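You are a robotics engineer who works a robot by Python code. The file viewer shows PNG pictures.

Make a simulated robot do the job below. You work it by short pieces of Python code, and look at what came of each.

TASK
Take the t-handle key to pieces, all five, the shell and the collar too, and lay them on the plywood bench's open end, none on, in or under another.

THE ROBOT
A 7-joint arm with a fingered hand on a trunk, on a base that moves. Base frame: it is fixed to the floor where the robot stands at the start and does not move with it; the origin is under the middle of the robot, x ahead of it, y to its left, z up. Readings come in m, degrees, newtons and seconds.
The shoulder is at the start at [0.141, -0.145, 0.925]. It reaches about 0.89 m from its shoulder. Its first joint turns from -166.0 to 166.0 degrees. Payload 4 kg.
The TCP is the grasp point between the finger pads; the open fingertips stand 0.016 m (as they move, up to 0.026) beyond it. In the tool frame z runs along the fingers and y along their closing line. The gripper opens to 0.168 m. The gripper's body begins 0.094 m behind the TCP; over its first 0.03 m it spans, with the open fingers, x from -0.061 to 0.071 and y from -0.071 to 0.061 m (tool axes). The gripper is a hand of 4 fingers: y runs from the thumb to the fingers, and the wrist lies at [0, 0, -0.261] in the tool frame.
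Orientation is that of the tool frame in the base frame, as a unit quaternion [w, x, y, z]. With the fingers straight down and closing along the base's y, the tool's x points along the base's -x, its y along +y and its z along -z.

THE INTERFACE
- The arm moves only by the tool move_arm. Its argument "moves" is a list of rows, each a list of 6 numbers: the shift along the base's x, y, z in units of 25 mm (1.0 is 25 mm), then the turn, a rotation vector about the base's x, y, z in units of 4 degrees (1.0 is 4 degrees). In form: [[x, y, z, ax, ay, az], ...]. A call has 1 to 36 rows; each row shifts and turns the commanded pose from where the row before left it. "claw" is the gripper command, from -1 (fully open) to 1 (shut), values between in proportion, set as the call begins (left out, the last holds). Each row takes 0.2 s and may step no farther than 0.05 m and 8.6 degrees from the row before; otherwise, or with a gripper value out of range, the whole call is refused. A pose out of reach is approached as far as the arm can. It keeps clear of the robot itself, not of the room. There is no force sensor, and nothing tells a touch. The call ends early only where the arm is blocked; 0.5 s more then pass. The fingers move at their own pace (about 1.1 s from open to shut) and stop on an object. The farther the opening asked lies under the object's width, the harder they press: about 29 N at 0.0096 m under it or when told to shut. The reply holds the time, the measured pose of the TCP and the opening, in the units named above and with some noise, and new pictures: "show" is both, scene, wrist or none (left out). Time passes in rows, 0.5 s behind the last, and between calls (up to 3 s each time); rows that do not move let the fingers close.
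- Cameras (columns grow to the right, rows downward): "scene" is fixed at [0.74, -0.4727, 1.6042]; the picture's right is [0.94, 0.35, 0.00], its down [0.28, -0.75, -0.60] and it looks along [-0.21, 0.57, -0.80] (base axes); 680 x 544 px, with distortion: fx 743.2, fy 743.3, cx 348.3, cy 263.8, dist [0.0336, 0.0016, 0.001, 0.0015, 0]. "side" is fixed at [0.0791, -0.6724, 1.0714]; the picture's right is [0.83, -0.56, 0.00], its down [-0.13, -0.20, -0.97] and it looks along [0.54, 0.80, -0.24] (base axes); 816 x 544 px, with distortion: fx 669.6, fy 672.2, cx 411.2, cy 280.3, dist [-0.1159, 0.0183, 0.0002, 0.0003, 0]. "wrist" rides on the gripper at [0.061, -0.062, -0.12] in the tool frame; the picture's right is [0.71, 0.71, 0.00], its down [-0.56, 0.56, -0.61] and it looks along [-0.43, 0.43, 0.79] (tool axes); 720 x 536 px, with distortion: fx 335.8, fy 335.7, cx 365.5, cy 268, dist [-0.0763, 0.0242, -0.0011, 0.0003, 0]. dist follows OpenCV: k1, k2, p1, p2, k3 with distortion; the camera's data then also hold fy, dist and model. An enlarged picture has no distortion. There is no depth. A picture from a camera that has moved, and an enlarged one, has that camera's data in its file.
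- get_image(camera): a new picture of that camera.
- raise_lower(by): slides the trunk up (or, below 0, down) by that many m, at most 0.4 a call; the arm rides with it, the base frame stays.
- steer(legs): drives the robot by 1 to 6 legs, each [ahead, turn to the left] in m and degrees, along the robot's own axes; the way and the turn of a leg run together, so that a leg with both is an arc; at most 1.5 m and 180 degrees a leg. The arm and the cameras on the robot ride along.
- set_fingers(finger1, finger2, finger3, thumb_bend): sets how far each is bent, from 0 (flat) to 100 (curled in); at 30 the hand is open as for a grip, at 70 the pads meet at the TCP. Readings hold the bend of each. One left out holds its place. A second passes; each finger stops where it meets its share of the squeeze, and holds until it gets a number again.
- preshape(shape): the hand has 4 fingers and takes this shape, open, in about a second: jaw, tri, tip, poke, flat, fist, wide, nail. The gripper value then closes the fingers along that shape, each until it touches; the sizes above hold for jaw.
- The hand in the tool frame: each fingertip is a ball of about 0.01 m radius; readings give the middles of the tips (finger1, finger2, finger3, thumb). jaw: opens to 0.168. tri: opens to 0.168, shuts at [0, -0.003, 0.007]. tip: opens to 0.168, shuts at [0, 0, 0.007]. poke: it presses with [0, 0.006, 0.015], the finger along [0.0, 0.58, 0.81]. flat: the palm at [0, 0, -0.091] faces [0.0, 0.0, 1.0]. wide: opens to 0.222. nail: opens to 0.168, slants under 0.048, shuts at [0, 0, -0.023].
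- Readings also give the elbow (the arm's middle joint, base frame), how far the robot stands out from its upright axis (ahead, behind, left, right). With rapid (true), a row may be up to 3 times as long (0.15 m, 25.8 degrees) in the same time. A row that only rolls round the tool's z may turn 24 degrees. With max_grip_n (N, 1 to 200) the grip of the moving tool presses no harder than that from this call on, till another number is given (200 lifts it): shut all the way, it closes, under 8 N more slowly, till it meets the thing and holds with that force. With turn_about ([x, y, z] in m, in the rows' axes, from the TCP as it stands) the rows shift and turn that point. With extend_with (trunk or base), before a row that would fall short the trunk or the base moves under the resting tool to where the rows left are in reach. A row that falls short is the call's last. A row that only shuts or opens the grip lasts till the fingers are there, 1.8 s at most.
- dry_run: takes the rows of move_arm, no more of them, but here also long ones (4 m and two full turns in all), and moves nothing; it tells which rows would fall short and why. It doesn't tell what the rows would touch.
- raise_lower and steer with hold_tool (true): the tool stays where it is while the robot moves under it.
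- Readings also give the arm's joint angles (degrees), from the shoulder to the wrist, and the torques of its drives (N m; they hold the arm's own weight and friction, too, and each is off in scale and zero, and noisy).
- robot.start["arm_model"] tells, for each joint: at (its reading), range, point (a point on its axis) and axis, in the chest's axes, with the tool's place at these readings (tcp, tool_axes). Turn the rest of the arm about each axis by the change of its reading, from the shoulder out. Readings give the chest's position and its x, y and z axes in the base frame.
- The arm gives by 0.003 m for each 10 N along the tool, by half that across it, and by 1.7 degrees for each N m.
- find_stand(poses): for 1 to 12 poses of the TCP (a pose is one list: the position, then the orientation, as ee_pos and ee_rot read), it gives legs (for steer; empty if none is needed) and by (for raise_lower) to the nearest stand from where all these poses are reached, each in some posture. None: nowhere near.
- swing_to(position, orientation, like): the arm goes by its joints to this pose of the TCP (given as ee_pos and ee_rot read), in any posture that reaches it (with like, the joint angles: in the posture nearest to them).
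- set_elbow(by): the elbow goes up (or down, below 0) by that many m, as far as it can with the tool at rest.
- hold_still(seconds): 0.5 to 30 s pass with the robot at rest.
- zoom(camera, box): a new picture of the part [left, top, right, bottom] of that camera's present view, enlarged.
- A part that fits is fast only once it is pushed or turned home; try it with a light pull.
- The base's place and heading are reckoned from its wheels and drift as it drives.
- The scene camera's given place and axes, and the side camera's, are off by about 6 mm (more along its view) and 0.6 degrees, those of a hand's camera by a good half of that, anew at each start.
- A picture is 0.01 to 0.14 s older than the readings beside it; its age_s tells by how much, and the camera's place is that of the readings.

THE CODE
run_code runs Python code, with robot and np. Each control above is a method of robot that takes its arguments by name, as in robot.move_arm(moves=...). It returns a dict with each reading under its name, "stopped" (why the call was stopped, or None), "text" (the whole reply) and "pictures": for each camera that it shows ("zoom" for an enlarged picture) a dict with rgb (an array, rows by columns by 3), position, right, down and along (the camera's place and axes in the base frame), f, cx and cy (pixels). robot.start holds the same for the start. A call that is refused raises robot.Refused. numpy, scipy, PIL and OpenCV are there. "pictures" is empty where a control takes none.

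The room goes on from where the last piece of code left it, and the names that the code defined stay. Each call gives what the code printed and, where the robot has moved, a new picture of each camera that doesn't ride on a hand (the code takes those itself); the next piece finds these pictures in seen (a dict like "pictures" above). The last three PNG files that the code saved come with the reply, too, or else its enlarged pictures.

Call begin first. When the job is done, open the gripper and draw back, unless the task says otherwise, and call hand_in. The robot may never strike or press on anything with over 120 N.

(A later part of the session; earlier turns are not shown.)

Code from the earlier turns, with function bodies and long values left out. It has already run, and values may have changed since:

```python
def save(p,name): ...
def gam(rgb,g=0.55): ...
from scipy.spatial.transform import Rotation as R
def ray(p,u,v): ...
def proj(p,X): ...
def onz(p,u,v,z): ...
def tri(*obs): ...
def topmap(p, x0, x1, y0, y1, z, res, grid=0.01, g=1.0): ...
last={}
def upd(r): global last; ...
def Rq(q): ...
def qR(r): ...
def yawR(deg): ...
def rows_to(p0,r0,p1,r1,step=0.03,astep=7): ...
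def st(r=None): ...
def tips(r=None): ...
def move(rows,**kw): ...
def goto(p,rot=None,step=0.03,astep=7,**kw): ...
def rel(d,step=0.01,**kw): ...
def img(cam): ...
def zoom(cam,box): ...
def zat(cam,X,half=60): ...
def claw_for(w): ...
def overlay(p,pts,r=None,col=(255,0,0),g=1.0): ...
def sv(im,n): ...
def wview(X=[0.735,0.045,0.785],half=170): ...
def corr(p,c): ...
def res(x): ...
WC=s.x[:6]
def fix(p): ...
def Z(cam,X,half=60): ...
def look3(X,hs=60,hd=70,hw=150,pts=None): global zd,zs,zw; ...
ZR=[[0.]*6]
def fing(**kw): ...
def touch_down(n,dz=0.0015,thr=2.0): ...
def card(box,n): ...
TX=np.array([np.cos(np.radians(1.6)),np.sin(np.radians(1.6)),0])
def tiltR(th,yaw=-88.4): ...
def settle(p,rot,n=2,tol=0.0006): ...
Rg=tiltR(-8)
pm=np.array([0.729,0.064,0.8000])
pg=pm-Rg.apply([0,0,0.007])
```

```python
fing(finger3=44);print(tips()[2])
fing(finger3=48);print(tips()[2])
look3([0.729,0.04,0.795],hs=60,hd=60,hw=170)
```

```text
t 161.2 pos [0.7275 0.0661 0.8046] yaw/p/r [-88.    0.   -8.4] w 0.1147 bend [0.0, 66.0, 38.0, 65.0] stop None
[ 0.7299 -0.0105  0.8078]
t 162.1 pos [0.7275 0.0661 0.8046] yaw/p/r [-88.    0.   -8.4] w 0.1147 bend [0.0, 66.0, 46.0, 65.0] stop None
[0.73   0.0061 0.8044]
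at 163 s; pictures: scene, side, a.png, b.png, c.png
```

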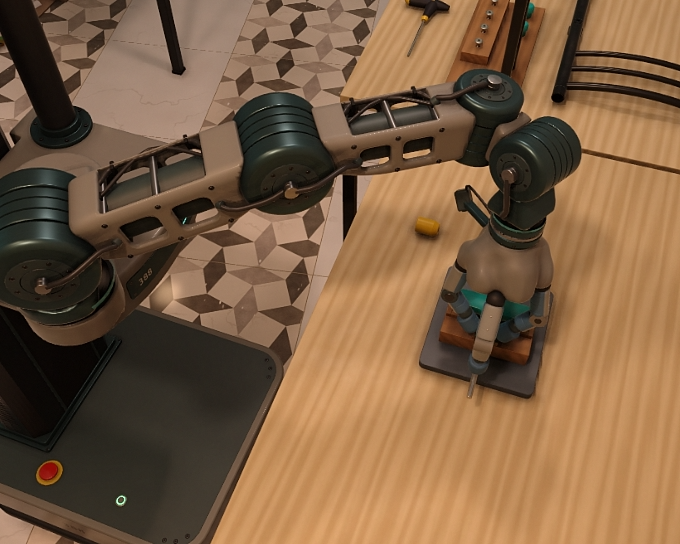

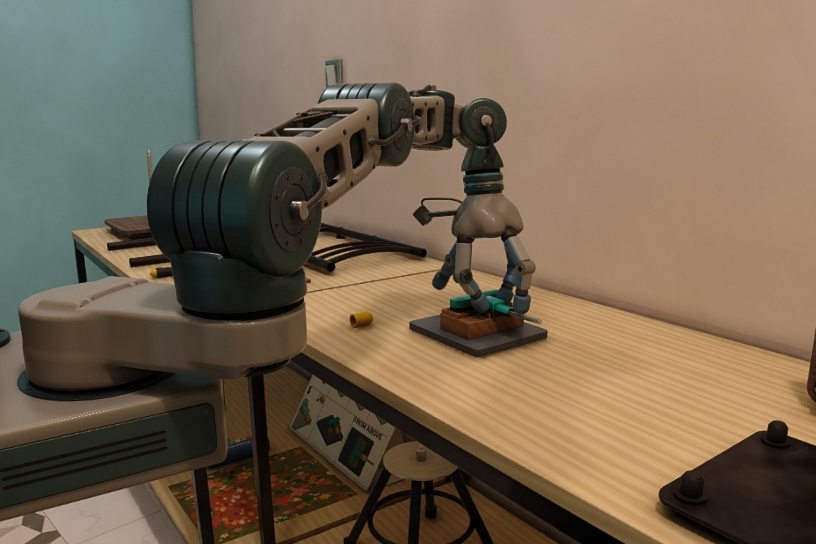

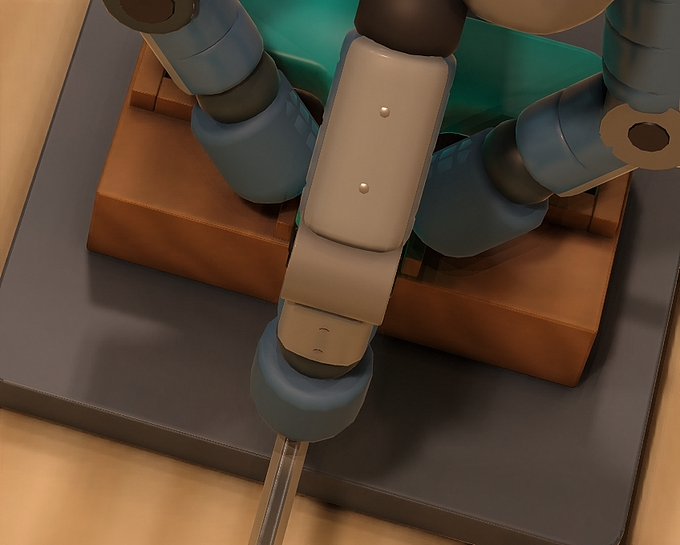

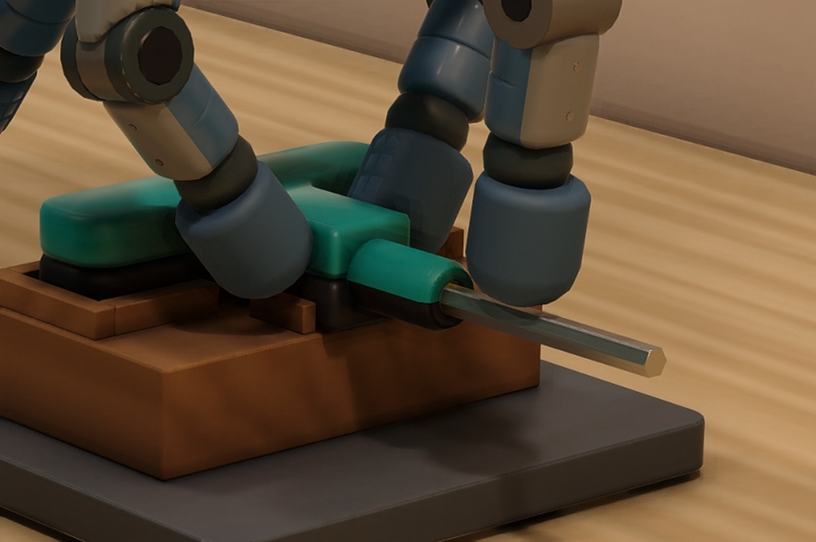

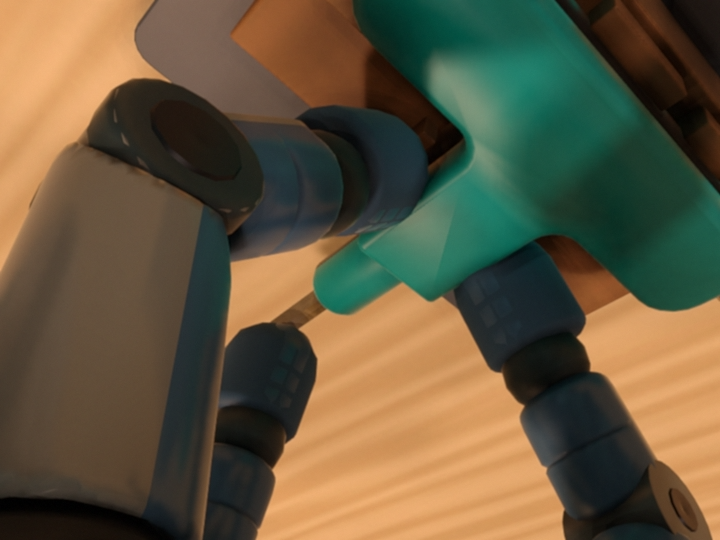

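```python
G0=np.array(last['ee_pos']);RG0=Rq(last['ee_rot'])
rel([0,0,0.012],step=0.002);st()
rel([0,0,0.025],step=0.005);st()
save(Z('side',[0.729,0.04,0.82],60),'a.png')
rel([-0.006,0.207,0],step=0.012);st()
rel([0,0,-0.058],step=0.006);upd(robot.hold_still(seconds=0.5));st();print(np.array(last['ee_pos'])-G0,last['joint torques'],last['joint angles'])
zd=Z('side',[0.725,0.24,0.765],60);save(zd,'b.png')
zs=Z('scene',[0.725,0.22,0.765],70);save(zs,'c.png')
```

```text
t 164.1 pos [0.7284 0.0666 0.8174] yaw/p/r [-88.    0.   -8.4] w 0.1147 bend [0.0, 66.0, 47.0, 65.0] stop None
t 165.5 pos [0.7297 0.065  0.8421] yaw/p/r [-88.    0.   -8.4] w 0.1146 bend [0.0, 66.0, 47.0, 65.0] stop None
t 169.9 pos [0.721  0.274  0.8433] yaw/p/r [-88.3  -0.1  -8.4] w 0.1146 bend [0.0, 66.0, 47.0, 65.0] stop None
t 172.9 pos [0.7212 0.2733 0.7852] yaw/p/r [-88.3  -0.3  -8.3] w 0.1146 bend [0.0, 66.0, 47.0, 65.0] stop None
[-0.0063  0.2072 -0.0194] [0.24, -0.07, -23.63, -8.04, 0.19, 0.0, -0.01] [10.0, -57.6, 72.4, 27.4, 56.9, 83.0, -10.6]
at 173 s; pictures: scene, side, a.png, b.png, c.png
```

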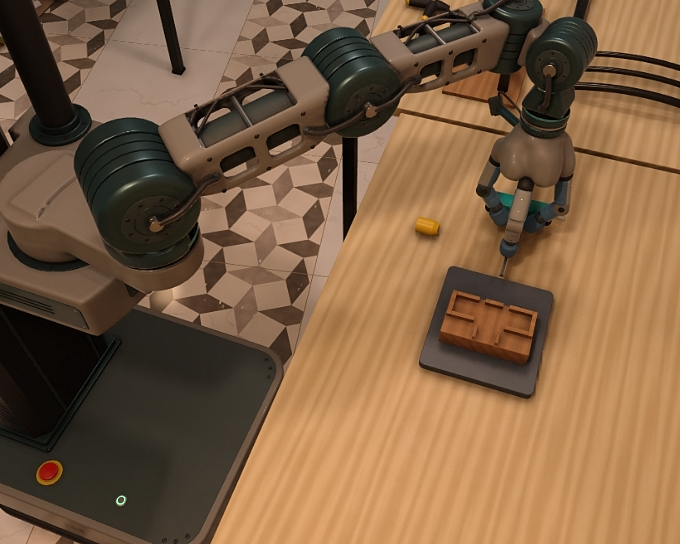

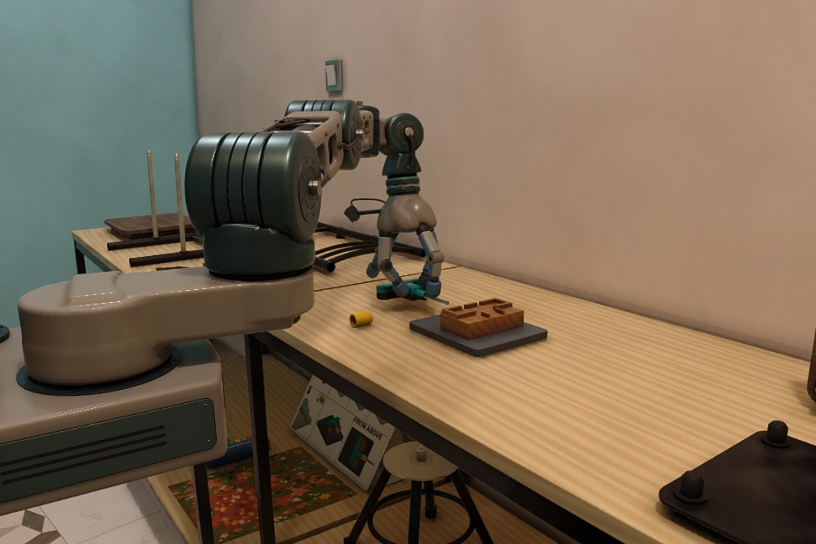

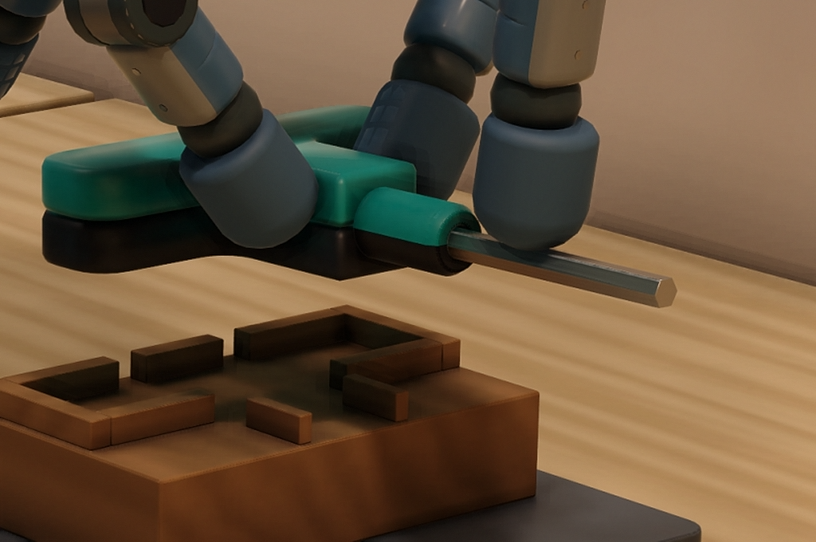

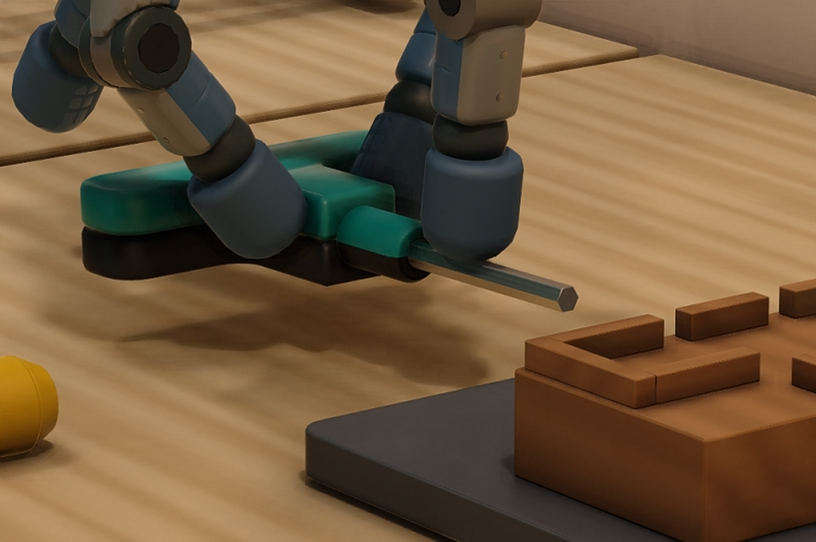

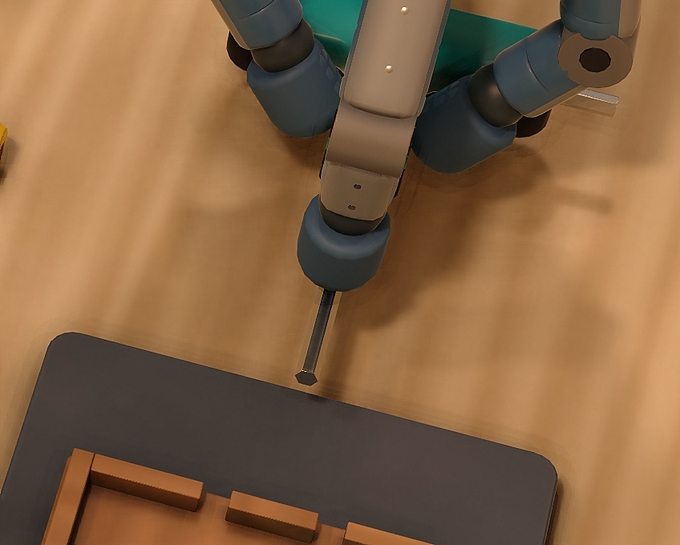

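```python
print('tip',tri((zd,568,298),(zs,306,377)))
print(tips())
print('plate back-left',onz(zs,150,352,0.7545),onz(zs,450,431,0.7545))
# pitch from the side view: rod points on the plane x = const
def onx(p,u,v,x):
    o,d=ray(p,u,v); return o+d*(x-o[0])/d[0]
Xt=tri((zd,568,298),(zs,306,377))[0]
print('neck exit',onx(zd,418,256,Xt[0]-0.0015))
print('stem bottom front-left',onx(zd,329,286,Xt[0]-0.0025-0.011))
print('bar bottom',onx(zd,100,279,Xt[0]-0.0035-0.045))
```

```text
tip (array([0.7245, 0.1718, 0.7738]), [0.0001, 0.0001])
[[0.7175 0.4006 0.7818]
 [0.7409 0.2735 0.7802]
 [0.7244 0.2143 0.7858]
 [0.7033 0.271  0.7797]]
plate back-left [0.679  0.1798 0.7545] [0.7676 0.1825 0.7545]
neck exit [0.723  0.2327 0.7707]
stem bottom front-left [0.711  0.2553 0.7594]
bar bottom [0.676  0.311  0.7539]
at 173 s; pictures: none, as the robot has not moved
```

```python
def rot_about(Xw,axis,deg,step=1.0):
    n=int(max(1,np.ceil(abs(deg)/step-1e-9)))
    return move([list(map(float,np.r_[0,0,0,np.array(axis)*deg/n/4]))]*n,turn_about=list(map(float,np.array(Xw)-np.array(last['ee_pos']))))
rot_about(Xt,TX,4.5);st()
rel([0,-0.001,-0.012],step=0.003);st();print(last['joint torques'])
touch_down(4,dz=0.0015,thr=1.5)
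st()
zd=Z('side',[0.725,0.24,0.765],55);save(zd,'a.png')
zs=Z('scene',[0.725,0.22,0.765],70);save(zs,'b.png')
```

```text
t 174.6 pos [0.7229 0.2701 0.7939] yaw/p/r [-88.1   0.   -3.6] w 0.1146 bend [0.0, 66.0, 47.0, 65.0] stop None
t 176.0 pos [0.7216 0.2707 0.7802] yaw/p/r [-88.1   0.1  -3.6] w 0.1146 bend [0.0, 66.0, 47.0, 65.0] stop None
[0.03, -0.27, -24.18, -8.31, 0.15, 0.04, 0.04]
[0.7229, 0.2713, 0.7789] [0.27, -0.13, -23.73, -8.46, 0.01, 0.02, 0.01]
[0.7222, 0.2708, 0.7769] [0.46, -0.24, -23.63, -8.49, 0.04, 0.01, 0.0]
[0.7203, 0.2711, 0.7753] [0.36, -0.18, -23.69, -8.41, 0.07, 0.01, 0.01]
[0.7222, 0.2707, 0.775] [0.58, -0.25, -23.53, -8.44, 0.03, 0.07, -0.01]
t 178.2 pos [0.7222 0.2707 0.775 ] yaw/p/r [-88.1   0.3  -3.7] w 0.1141 bend [0.0, 65.0, 49.0, 65.0] stop None
at 178 s; pictures: scene, side, a.png, b.png
```

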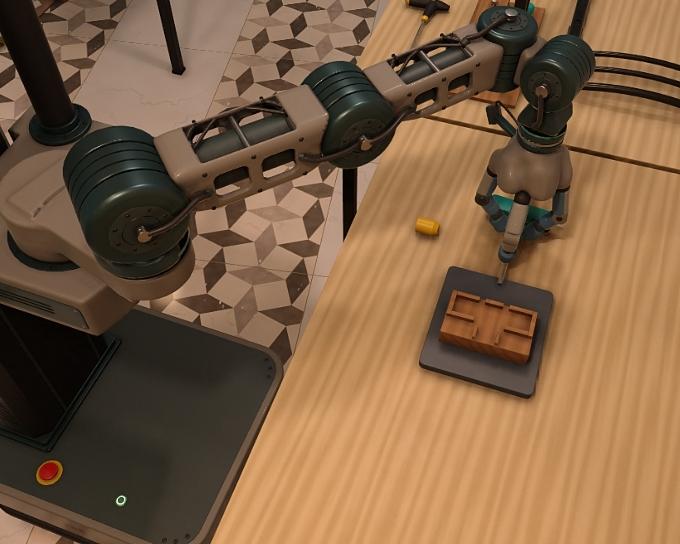

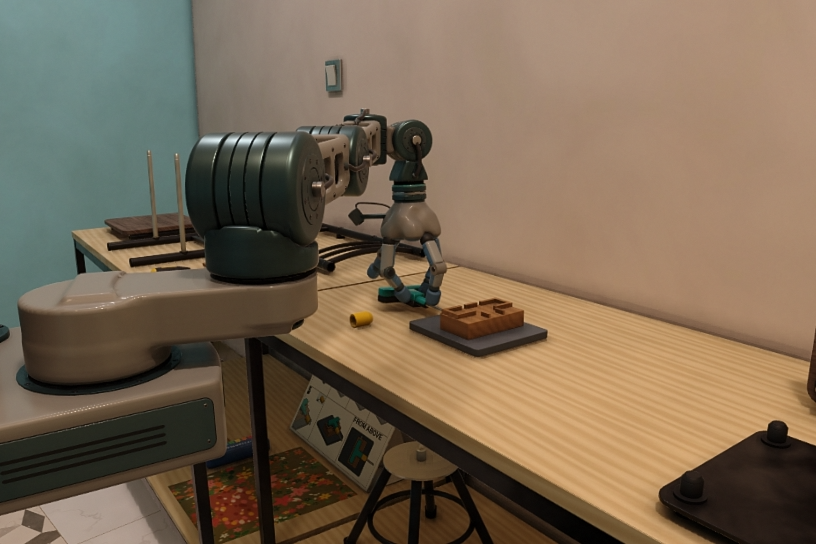

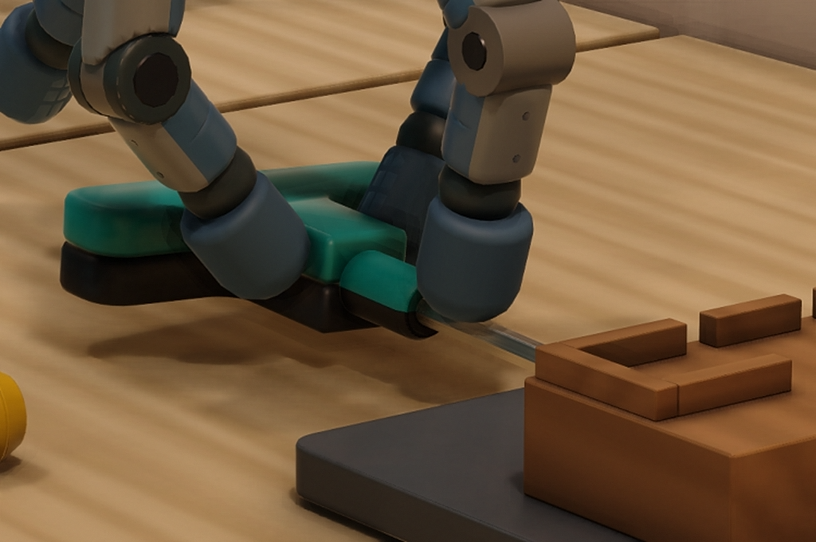

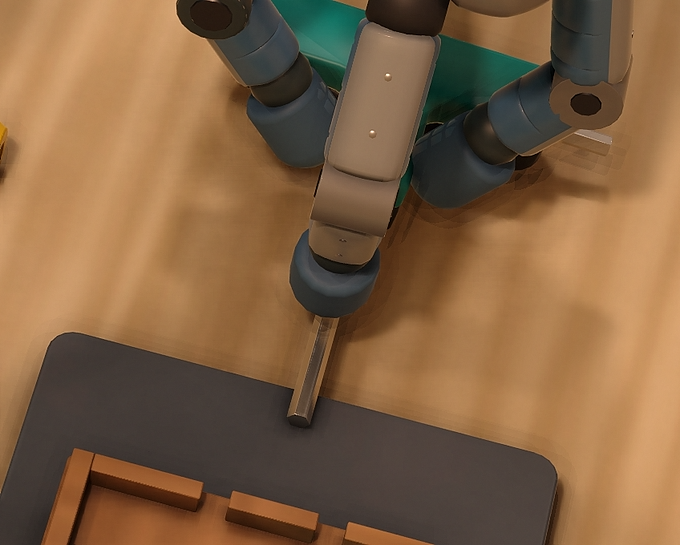

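```python
print(tips())
zd=Z('side',[0.715,0.255,0.765],45);sv(gam(zd['rgb'],0.7),'a.png')
zw=Z('wrist',[0.722,0.25,0.765],130);sv(gam(zw['rgb'],0.7),'b.png')
print('tip',onz(zs,299,417,0.7575))
sv(topmap(zs,0.66,0.80,0.15,0.32,0.76,0.0002,0.01),'c.png')
```

```text
[[0.7182 0.3978 0.7818]
 [0.7424 0.271  0.7687]
 [0.7241 0.2168 0.7727]
 [0.7065 0.2704 0.7701]]
tip [0.7256 0.1698 0.7575]
at 178 s; pictures: a.png, b.png, c.png
```

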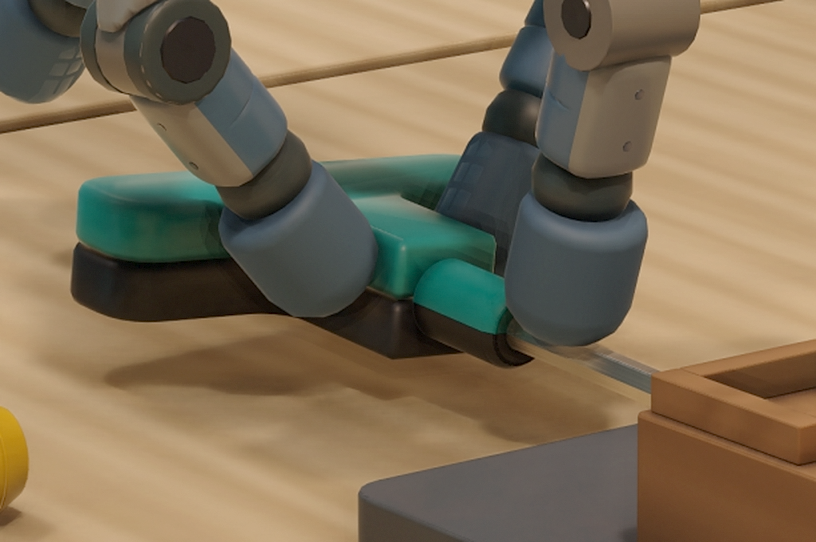

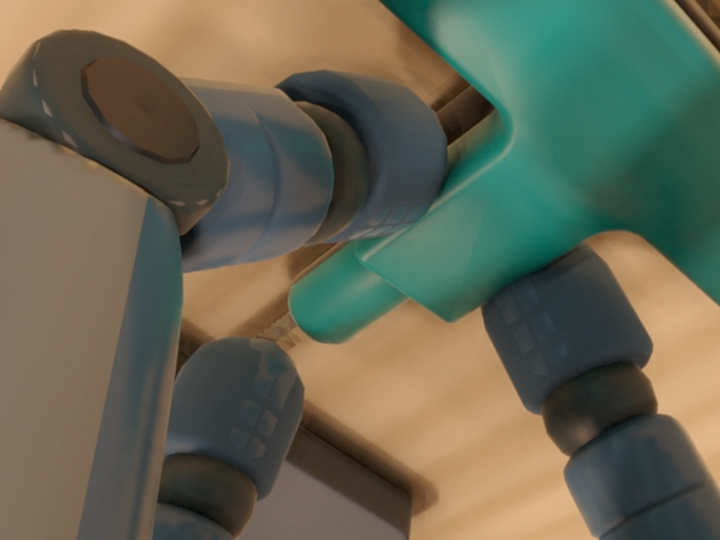

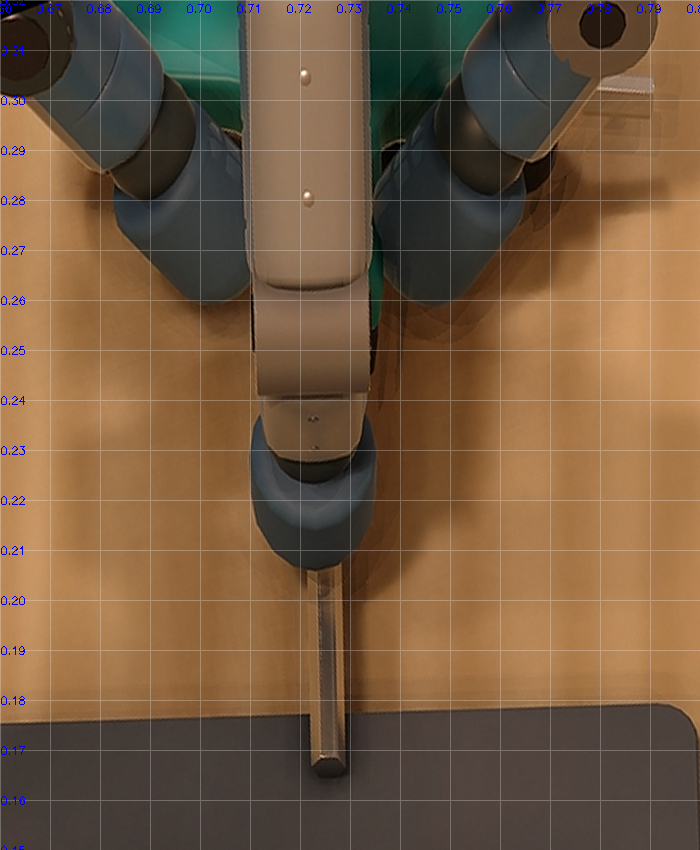

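```python
zs=Z('scene',[0.725,0.28,0.765],57);sv(gam(zs['rgb'],0.7),'a.png')
zd=Z('side',[0.715,0.27,0.765],55);sv(gam(zd['rgb'],0.7),'b.png')
zw=corr(img('wrist'),WC);zw=Z('wrist',[0.722,0.29,0.765],220);sv(gam(zw['rgb'],0.7),'c.png')
```

```text
at 178 s; pictures: a.png, b.png, c.png
```

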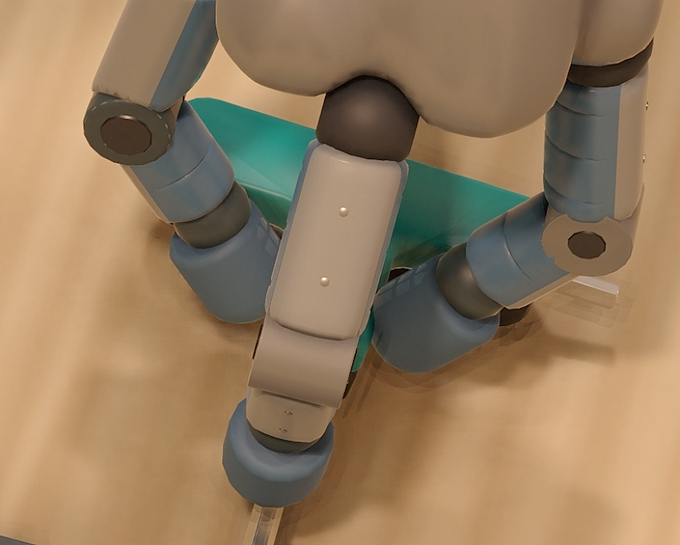

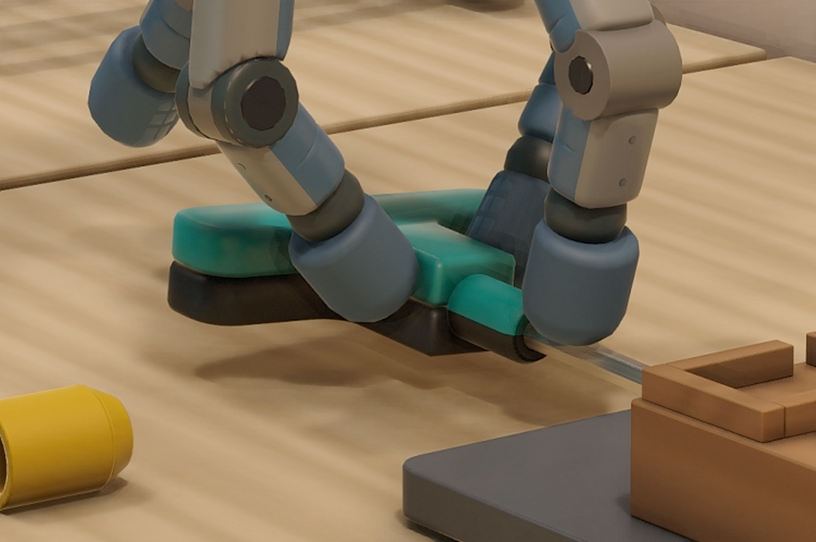

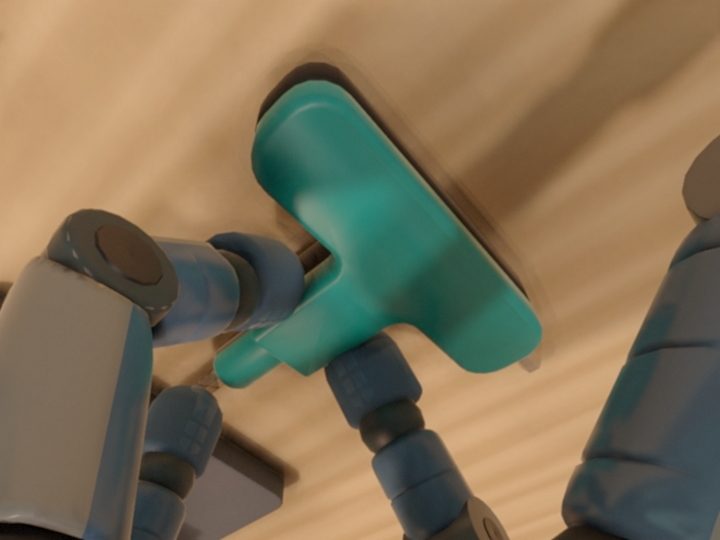

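```python
print('short end',tri((zs,616,295),(zw,531,367)))
print('left split corner',onx(zd,172,260,0.671))
print('left bottom',onx(zd,205,324,0.675))
print('stem bottom front-left',onx(zd,432,355,0.7115))
print('neck exit',tri((zd,530,337),(zw,217,378)))
print(last['joint torques'])
```

```text
short end (array([0.7907, 0.305 , 0.7558]), [0.0, 0.0])
left split corner [0.671  0.3055 0.7662]
left bottom [0.675  0.2973 0.7516]
stem bottom front-left [0.7115 0.2545 0.7483]
neck exit (array([0.7208, 0.225 , 0.7596]), [0.0021, 0.0021])
[0.58, -0.25, -23.53, -8.44, 0.03, 0.07, -0.01]
at 178 s; pictures: none, as the robot has not moved
```

```python
TY=np.array([-TX[1],TX[0],0])
rot_about([0.723,0.22,0.759],TY,-4.5);st();print(last['joint torques']);print(tips())
save(Z('side',[0.715,0.27,0.765],55),'a.png')
def pm_now(): t=tips();return (t[1]+t[3])/2
for i in range(3):
    rot_about(pm_now(),TX,1.0,step=0.5);st();print(last['joint torques'])
print(tips())
zd=Z('side',[0.715,0.27,0.765],55);sv(gam(zd['rgb'],0.7),'b.png')
zs=Z('scene',[0.725,0.24,0.765],70);sv(gam(zs['rgb'],0.7),'c.png')
```

```text
t 180.0 pos [0.7228 0.2711 0.7757] yaw/p/r [-88.4  -4.6  -3.5] w 0.1135 bend [0.0, 62.0, 51.0, 66.0] stop None
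[-0.43, -0.5, -23.09, -7.55, 0.1, -0.06, 0.05]
[[0.7183 0.3982 0.7826]
 [0.7483 0.2714 0.7698]
 [0.7253 0.2211 0.7735]
 [0.7114 0.2705 0.7716]]
t 181.0 pos [0.7222 0.2692 0.7734] yaw/p/r [-88.3  -4.4  -2.9] w 0.1134 bend [0.0, 62.0, 44.0, 66.0] stop None
[0.56, -0.31, -23.44, -8.12, 0.08, -0.03, -0.04]
t 181.8 pos [0.7213 0.2691 0.7771] yaw/p/r [-88.4  -4.6  -1.7] w 0.1134 bend [0.0, 62.0, 43.0, 67.0] stop None
[0.24, -0.4, -22.52, -8.01, 0.0, 0.08, 0.0]
t 182.8 pos [0.721  0.2689 0.7774] yaw/p/r [-88.4  -4.6  -1.4] w 0.1134 bend [0.0, 62.0, 43.0, 66.0] stop None
[0.89, -0.36, -21.58, -6.9, 0.14, 0.1, 0.02]
[[0.7163 0.3957 0.789 ]
 [0.7465 0.2695 0.7715]
 [0.7236 0.2028 0.7728]
 [0.7096 0.2685 0.7733]]
at 183 s; pictures: scene, side, a.png, b.png, c.png
```

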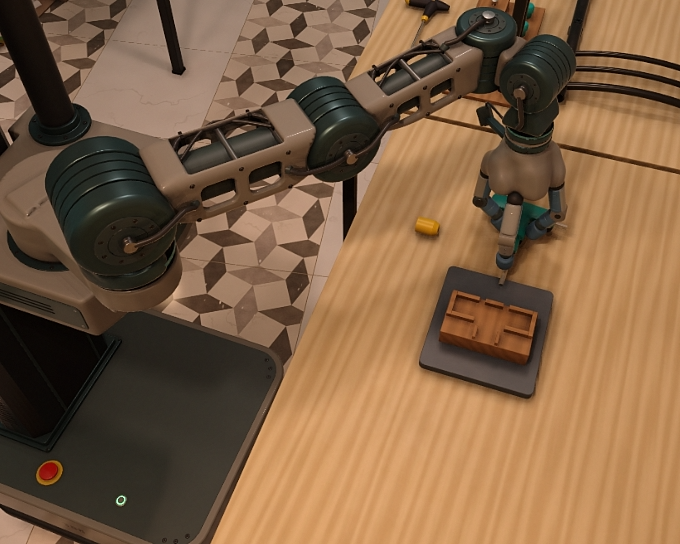

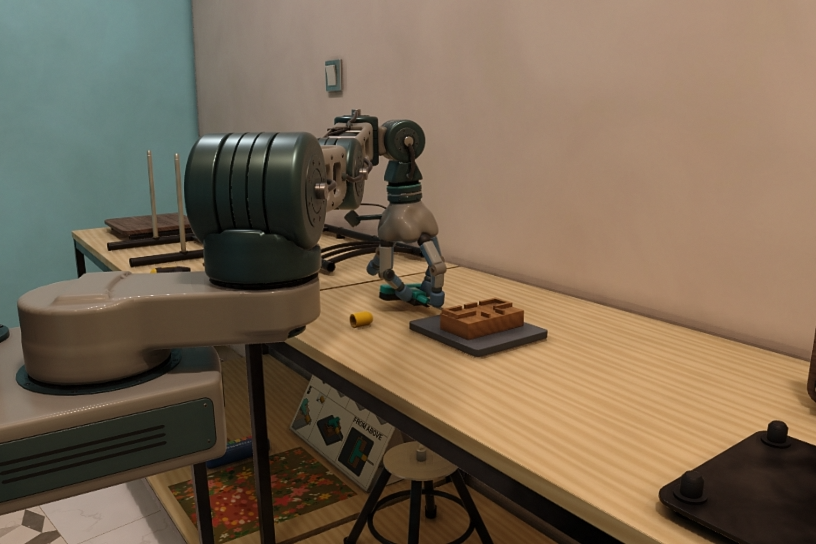

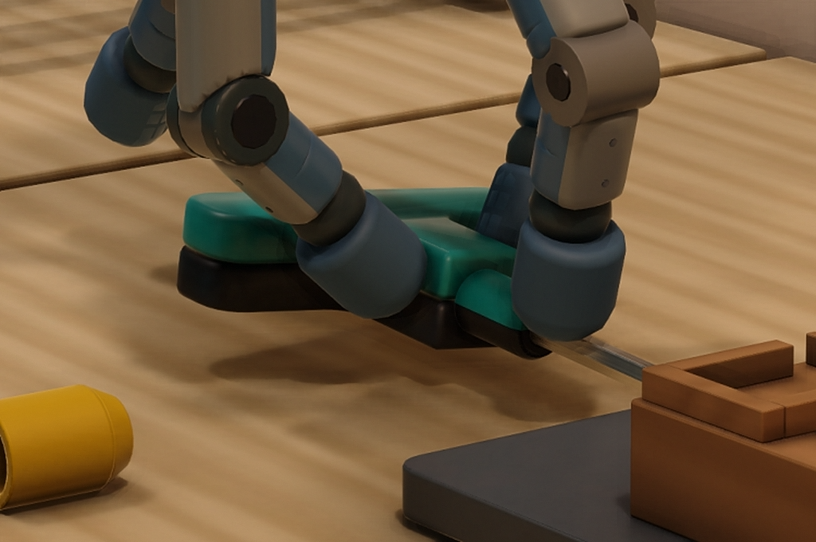

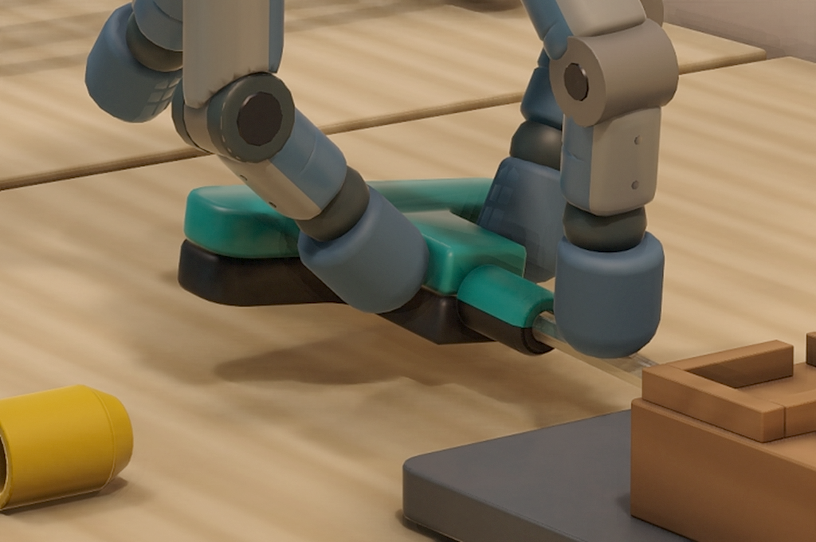

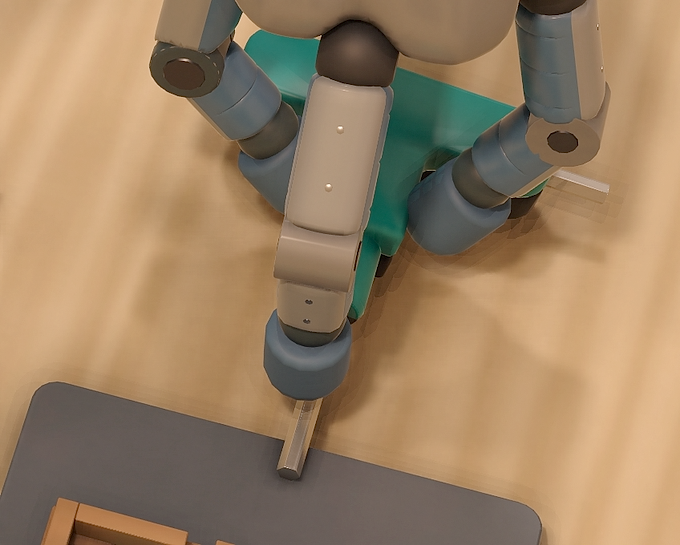

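```python
rot_about(pm_now(),TX,-3.5,step=0.7);st();print(last['joint torques'])
fing(finger3=30)
for i in range(4):
    rel([0,0,-0.002],step=0.001);print(last['ee_pos'],last['bend'],last['joint torques'])
    if last['joint torques'][2]>-21.5: break
zd=Z('side',[0.715,0.27,0.765],55);sv(gam(zd['rgb'],0.7),'a.png')
```

```text
t 184.3 pos [0.7208 0.2704 0.7751] yaw/p/r [-88.9  -4.7  -4.1] w 0.1134 bend [0.0, 62.0, 46.0, 67.0] stop None
[-0.02, 0.34, -23.45, -7.94, 0.07, -0.17, 0.05]
t 185.3 pos [0.7211 0.2705 0.7751] yaw/p/r [-88.9  -4.7  -4.1] w 0.1134 bend [0.0, 62.0, 40.0, 67.0] stop None
[0.723, 0.2713, 0.773] [0.0, 62.0, 39.0, 67.0] [0.39, -0.11, -23.25, -8.08, 0.08, -0.1, -0.01]
[0.7233, 0.2706, 0.7708] [0.0, 62.0, 33.0, 67.0] [-0.07, -0.13, -23.72, -7.64, 0.12, -0.14, 0.01]
[0.7222, 0.2703, 0.7681] [0.0, 62.0, 30.0, 67.0] [0.73, -0.33, -22.46, -7.84, 0.01, -0.03, -0.03]
[0.7215, 0.2694, 0.7671] [0.0, 62.0, 29.0, 66.0] [0.46, 0.26, -22.08, -6.62, 0.09, -0.06, -0.01]
at 189 s; pictures: scene, side, a.png
```

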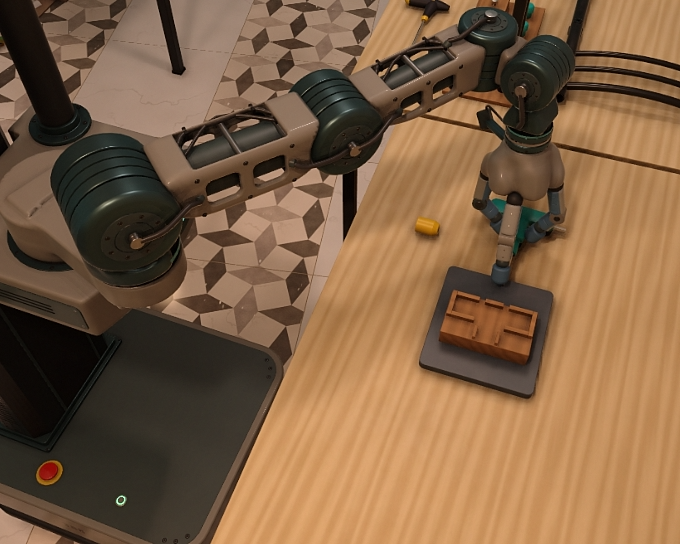

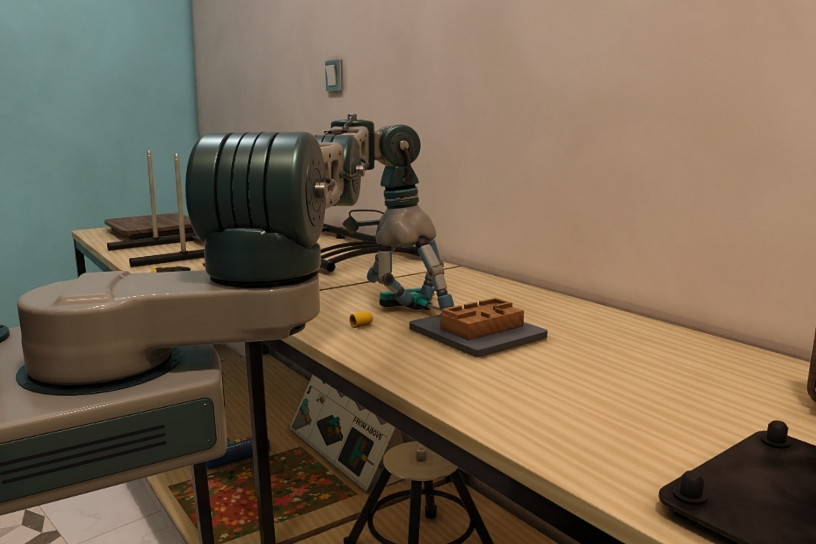

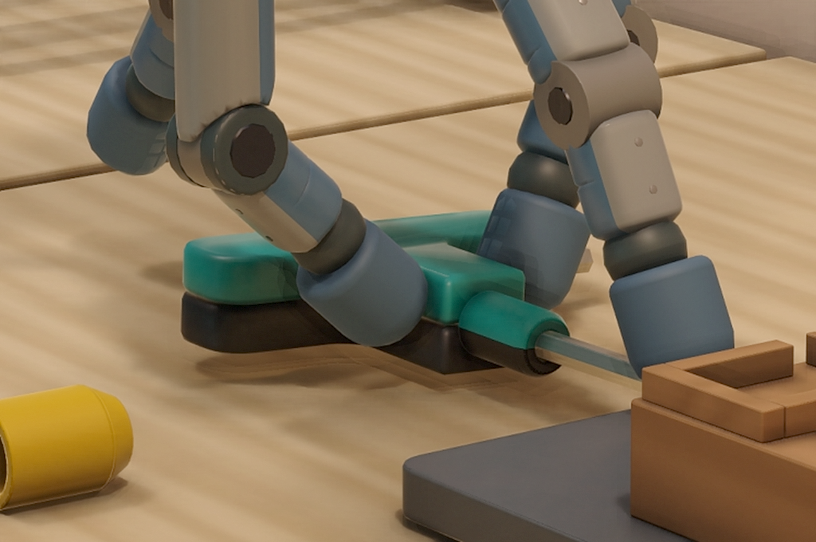

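```python
fing(finger3=10)
rel([0,0,-0.001],step=0.001)
move(ZR*2,max_grip_n=5)
fing(finger2=60,thumb_bend=63)
fing(finger2=57,thumb_bend=60)
rel([0,0,0.03],step=0.006);rel([0,0,0.05],step=0.02)
goto([0.70,0.25,0.90],yawR(1.6),step=0.02);st()
zd=Z('side',[0.715,0.26,0.755],55);sv(gam(zd['rgb'],0.8),'a.png')
zs=Z('scene',[0.725,0.25,0.755],70);sv(gam(zs['rgb'],0.8),'b.png')
sv(topmap(zs,0.66,0.81,0.15,0.33,0.7555,0.0002,0.01),'c.png')
```

```text
t 189.4 pos [0.7215 0.2692 0.767 ] yaw/p/r [-88.9  -4.7  -4. ] w 0.1134 bend [0.0, 62.0, 13.0, 66.0] stop None
t 191.8 pos [0.7218 0.2696 0.7666] yaw/p/r [-88.7  -4.7  -3.9] w 0.1199 bend [0.0, 60.0, 9.0, 63.0] stop None
t 193.2 pos [0.7218 0.2696 0.7666] yaw/p/r [-88.7  -4.7  -3.9] w 0.122 bend [0.0, 57.0, 10.0, 60.0] stop None
t 198.8 pos [0.7016 0.252  0.8979] yaw/p/r [ 1.8 -0.1 -0.1] w 0.122 bend [0.0, 56.0, 10.0, 60.0] stop None
at 199 s; pictures: scene, side, a.png, b.png, c.png
```

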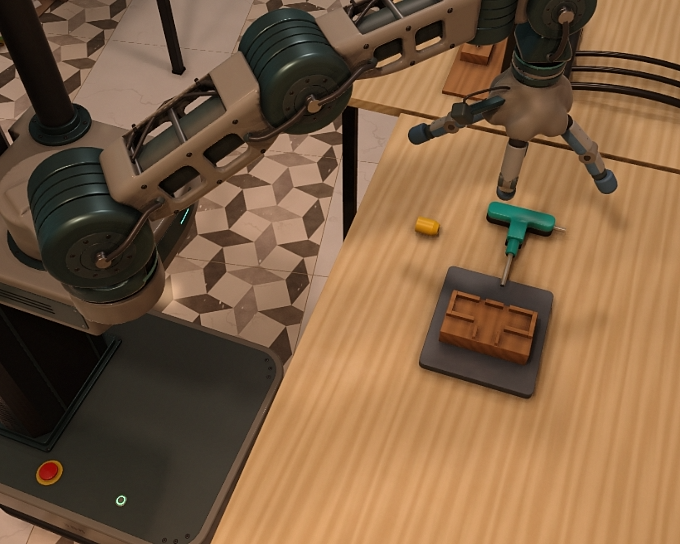

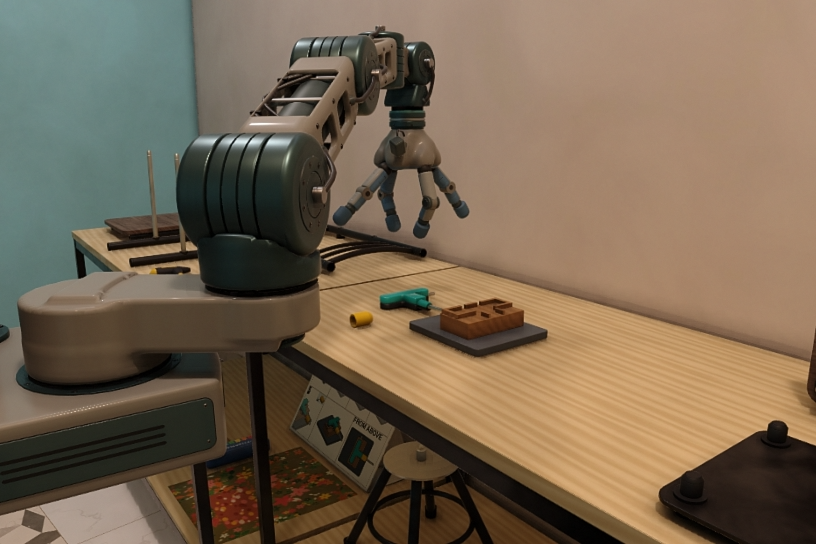

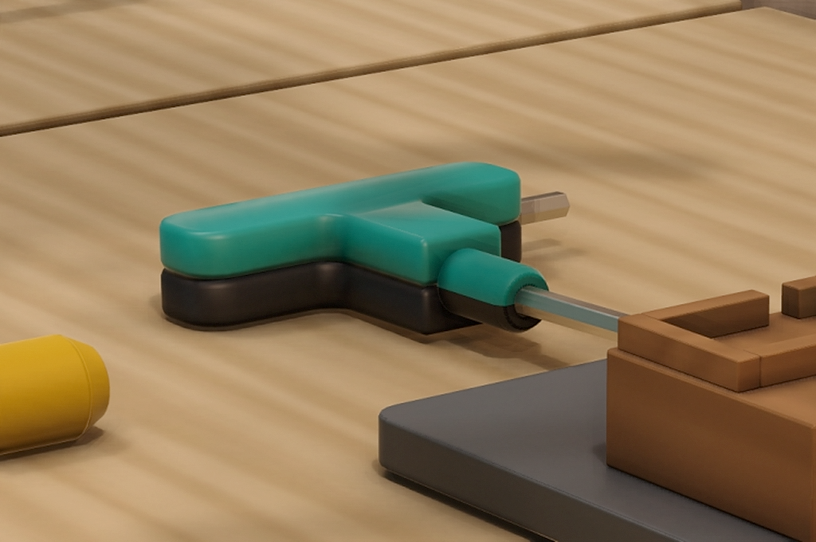

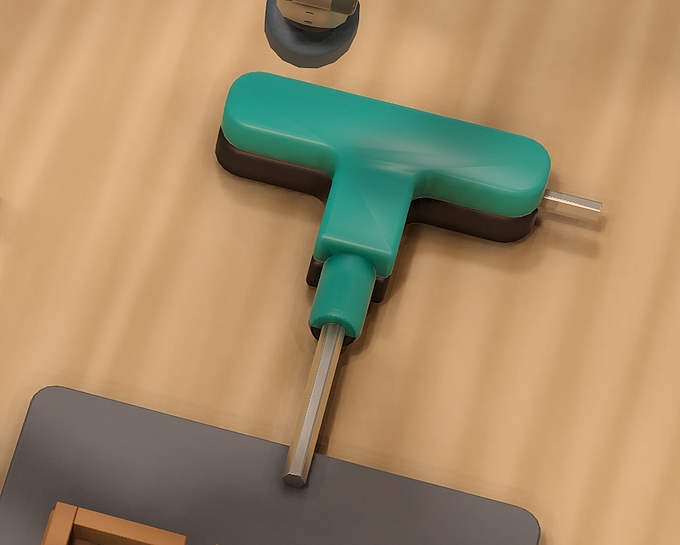

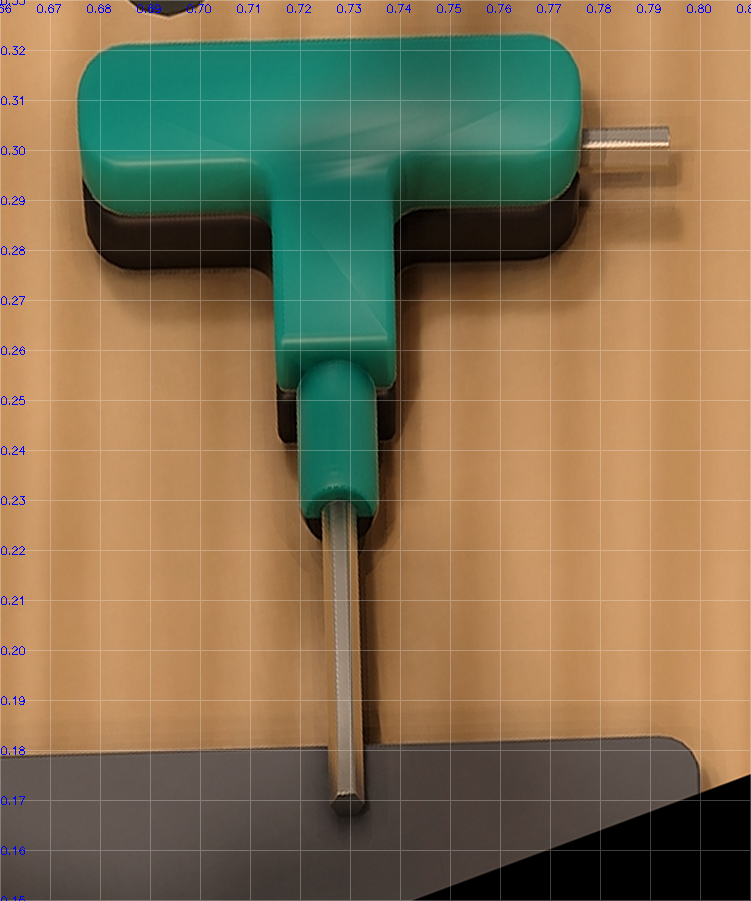

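```python
r=upd(robot.preshape(shape='tri'));st()
for w in (0.1,0.05,0.02):
    move(ZR*4,claw=claw_for(w),max_grip_n=200);st();print(last['fingertips'])
r=upd(robot.preshape(shape='jaw'));st()
fing(finger1=60,finger3=60,finger2=5,thumb_bend=48);upd(robot.hold_still(seconds=1));st();print(last['fingertips'])
```

```text
t 199.7 pos [0.7019 0.2515 0.8978] yaw/p/r [ 1.7 -0.1 -0.2] w 0.1673 bend [29.0, 31.0, 29.0, 30.0] stop None
t 201.9 pos [0.7018 0.2515 0.8978] yaw/p/r [ 1.7 -0.1 -0.2] w 0.0996 bend [46.0, 46.0, 46.0, 46.0] stop None
[[0.0587, -0.0003, 0.0068], [-0.0002, 0.0585, 0.0073], [-0.0589, 0.0008, 0.0065], [-0.0008, -0.0594, 0.0074]]
t 203.7 pos [0.7018 0.2515 0.8978] yaw/p/r [ 1.7 -0.1 -0.2] w 0.0502 bend [58.0, 58.0, 58.0, 58.0] stop None
[[0.0341, -0.0004, 0.006], [0.0005, 0.0339, 0.0061], [-0.0338, -0.001, 0.0066], [0.0007, -0.034, 0.0074]]
t 205.5 pos [0.7018 0.2515 0.8978] yaw/p/r [ 1.7 -0.1 -0.2] w 0.0198 bend [66.0, 65.0, 66.0, 65.0] stop None
[[0.0197, 0.0008, 0.0058], [0.0005, 0.0192, 0.0065], [-0.0192, 0.0003, 0.0062], [-0.0002, -0.0188, 0.0069]]
t 206.4 pos [0.7018 0.2515 0.8978] yaw/p/r [ 1.7 -0.1 -0.2] w 0.1677 bend [31.0, 31.0, 31.0, 30.0] stop None
t 207.8 pos [0.7018 0.2515 0.8978] yaw/p/r [ 1.7 -0.1 -0.2] w 0.058 bend [51.0, 5.0, 51.0, 48.0] stop None
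t 208.8 pos [0.7018 0.2515 0.8978] yaw/p/r [ 1.7 -0.1 -0.2] w 0.0485 bend [60.0, 5.0, 60.0, 48.0] stop None
[[0.0312, 0.0003, 0.0068], [0.0002, 0.1238, -0.0128], [-0.0309, -0.0005, 0.0068], [-0.0004, -0.0564, 0.0079]]
at 209 s; pictures: scene, side
```

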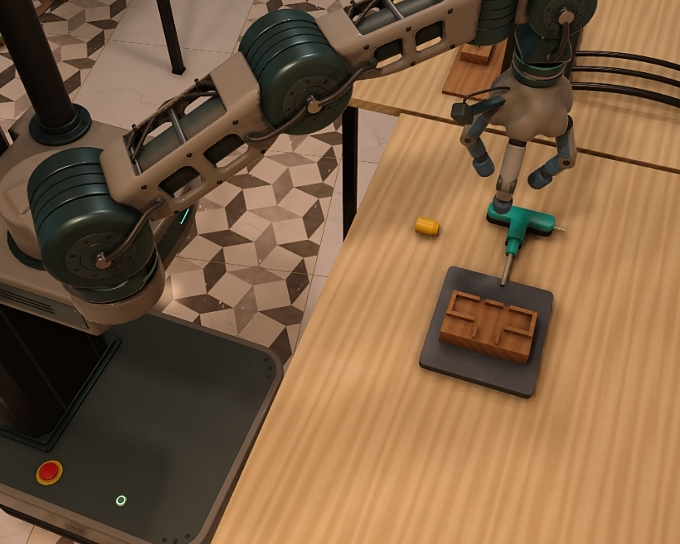

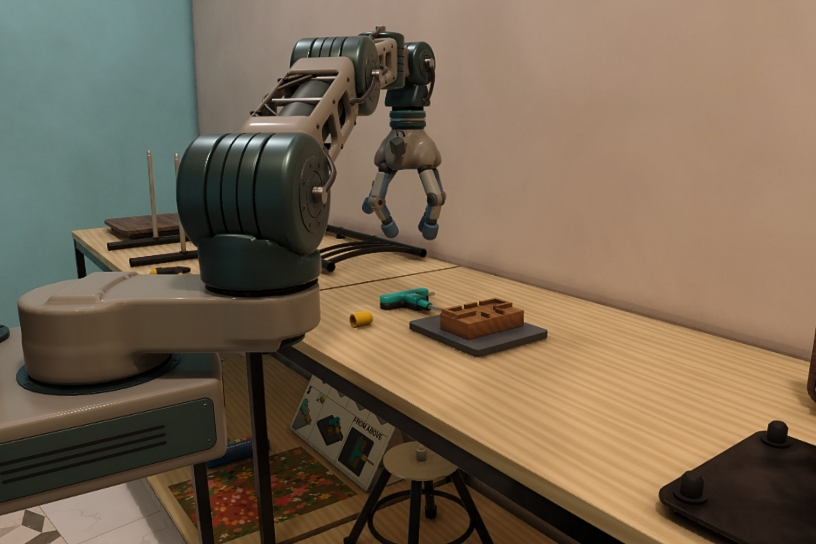

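```python
Rg=tiltR(-9.5,1.6)
pm=np.array([0.7268,0.268,0.7633]);pg=pm-Rg.apply([0,0,0.0068])
goto(pg+[0,0,0.03],Rg,step=0.02,astep=4);upd(robot.hold_still(seconds=1));st()
e=pg+[0,0,0.03]-np.array(last['ee_pos'])
rel([0.5*e[0],0.5*e[1],-0.03+0.5*e[2]],step=0.003);upd(robot.hold_still(seconds=1));st();print(pg);print(tips());print(last['joint torques'],last['joint angles'])
look3([0.725,0.25,0.76],hs=60,hd=55,hw=170)
```

```text
t 211.4 pos [0.7262 0.2679 0.7997] yaw/p/r [ 1.6 -0.4 -9.4] w 0.0481 bend [60.0, 5.0, 60.0, 48.0] stop None
t 214.8 pos [0.7252 0.2691 0.7707] yaw/p/r [ 1.6 -0.4 -9.4] w 0.0481 bend [60.0, 5.0, 60.0, 48.0] stop None
[0.7268 0.2691 0.77  ]
[[0.6946 0.2677 0.7648]
 [0.7215 0.3933 0.7631]
 [0.7554 0.2684 0.7645]
 [0.7272 0.2122 0.7721]]
[0.23, -0.1, -22.21, -7.9, 0.24, 0.07, -0.01] [9.9, -54.1, 61.5, 49.0, 26.7, 74.3, -72.7]
at 215 s; pictures: scene, side, a.png, b.png, c.png
```

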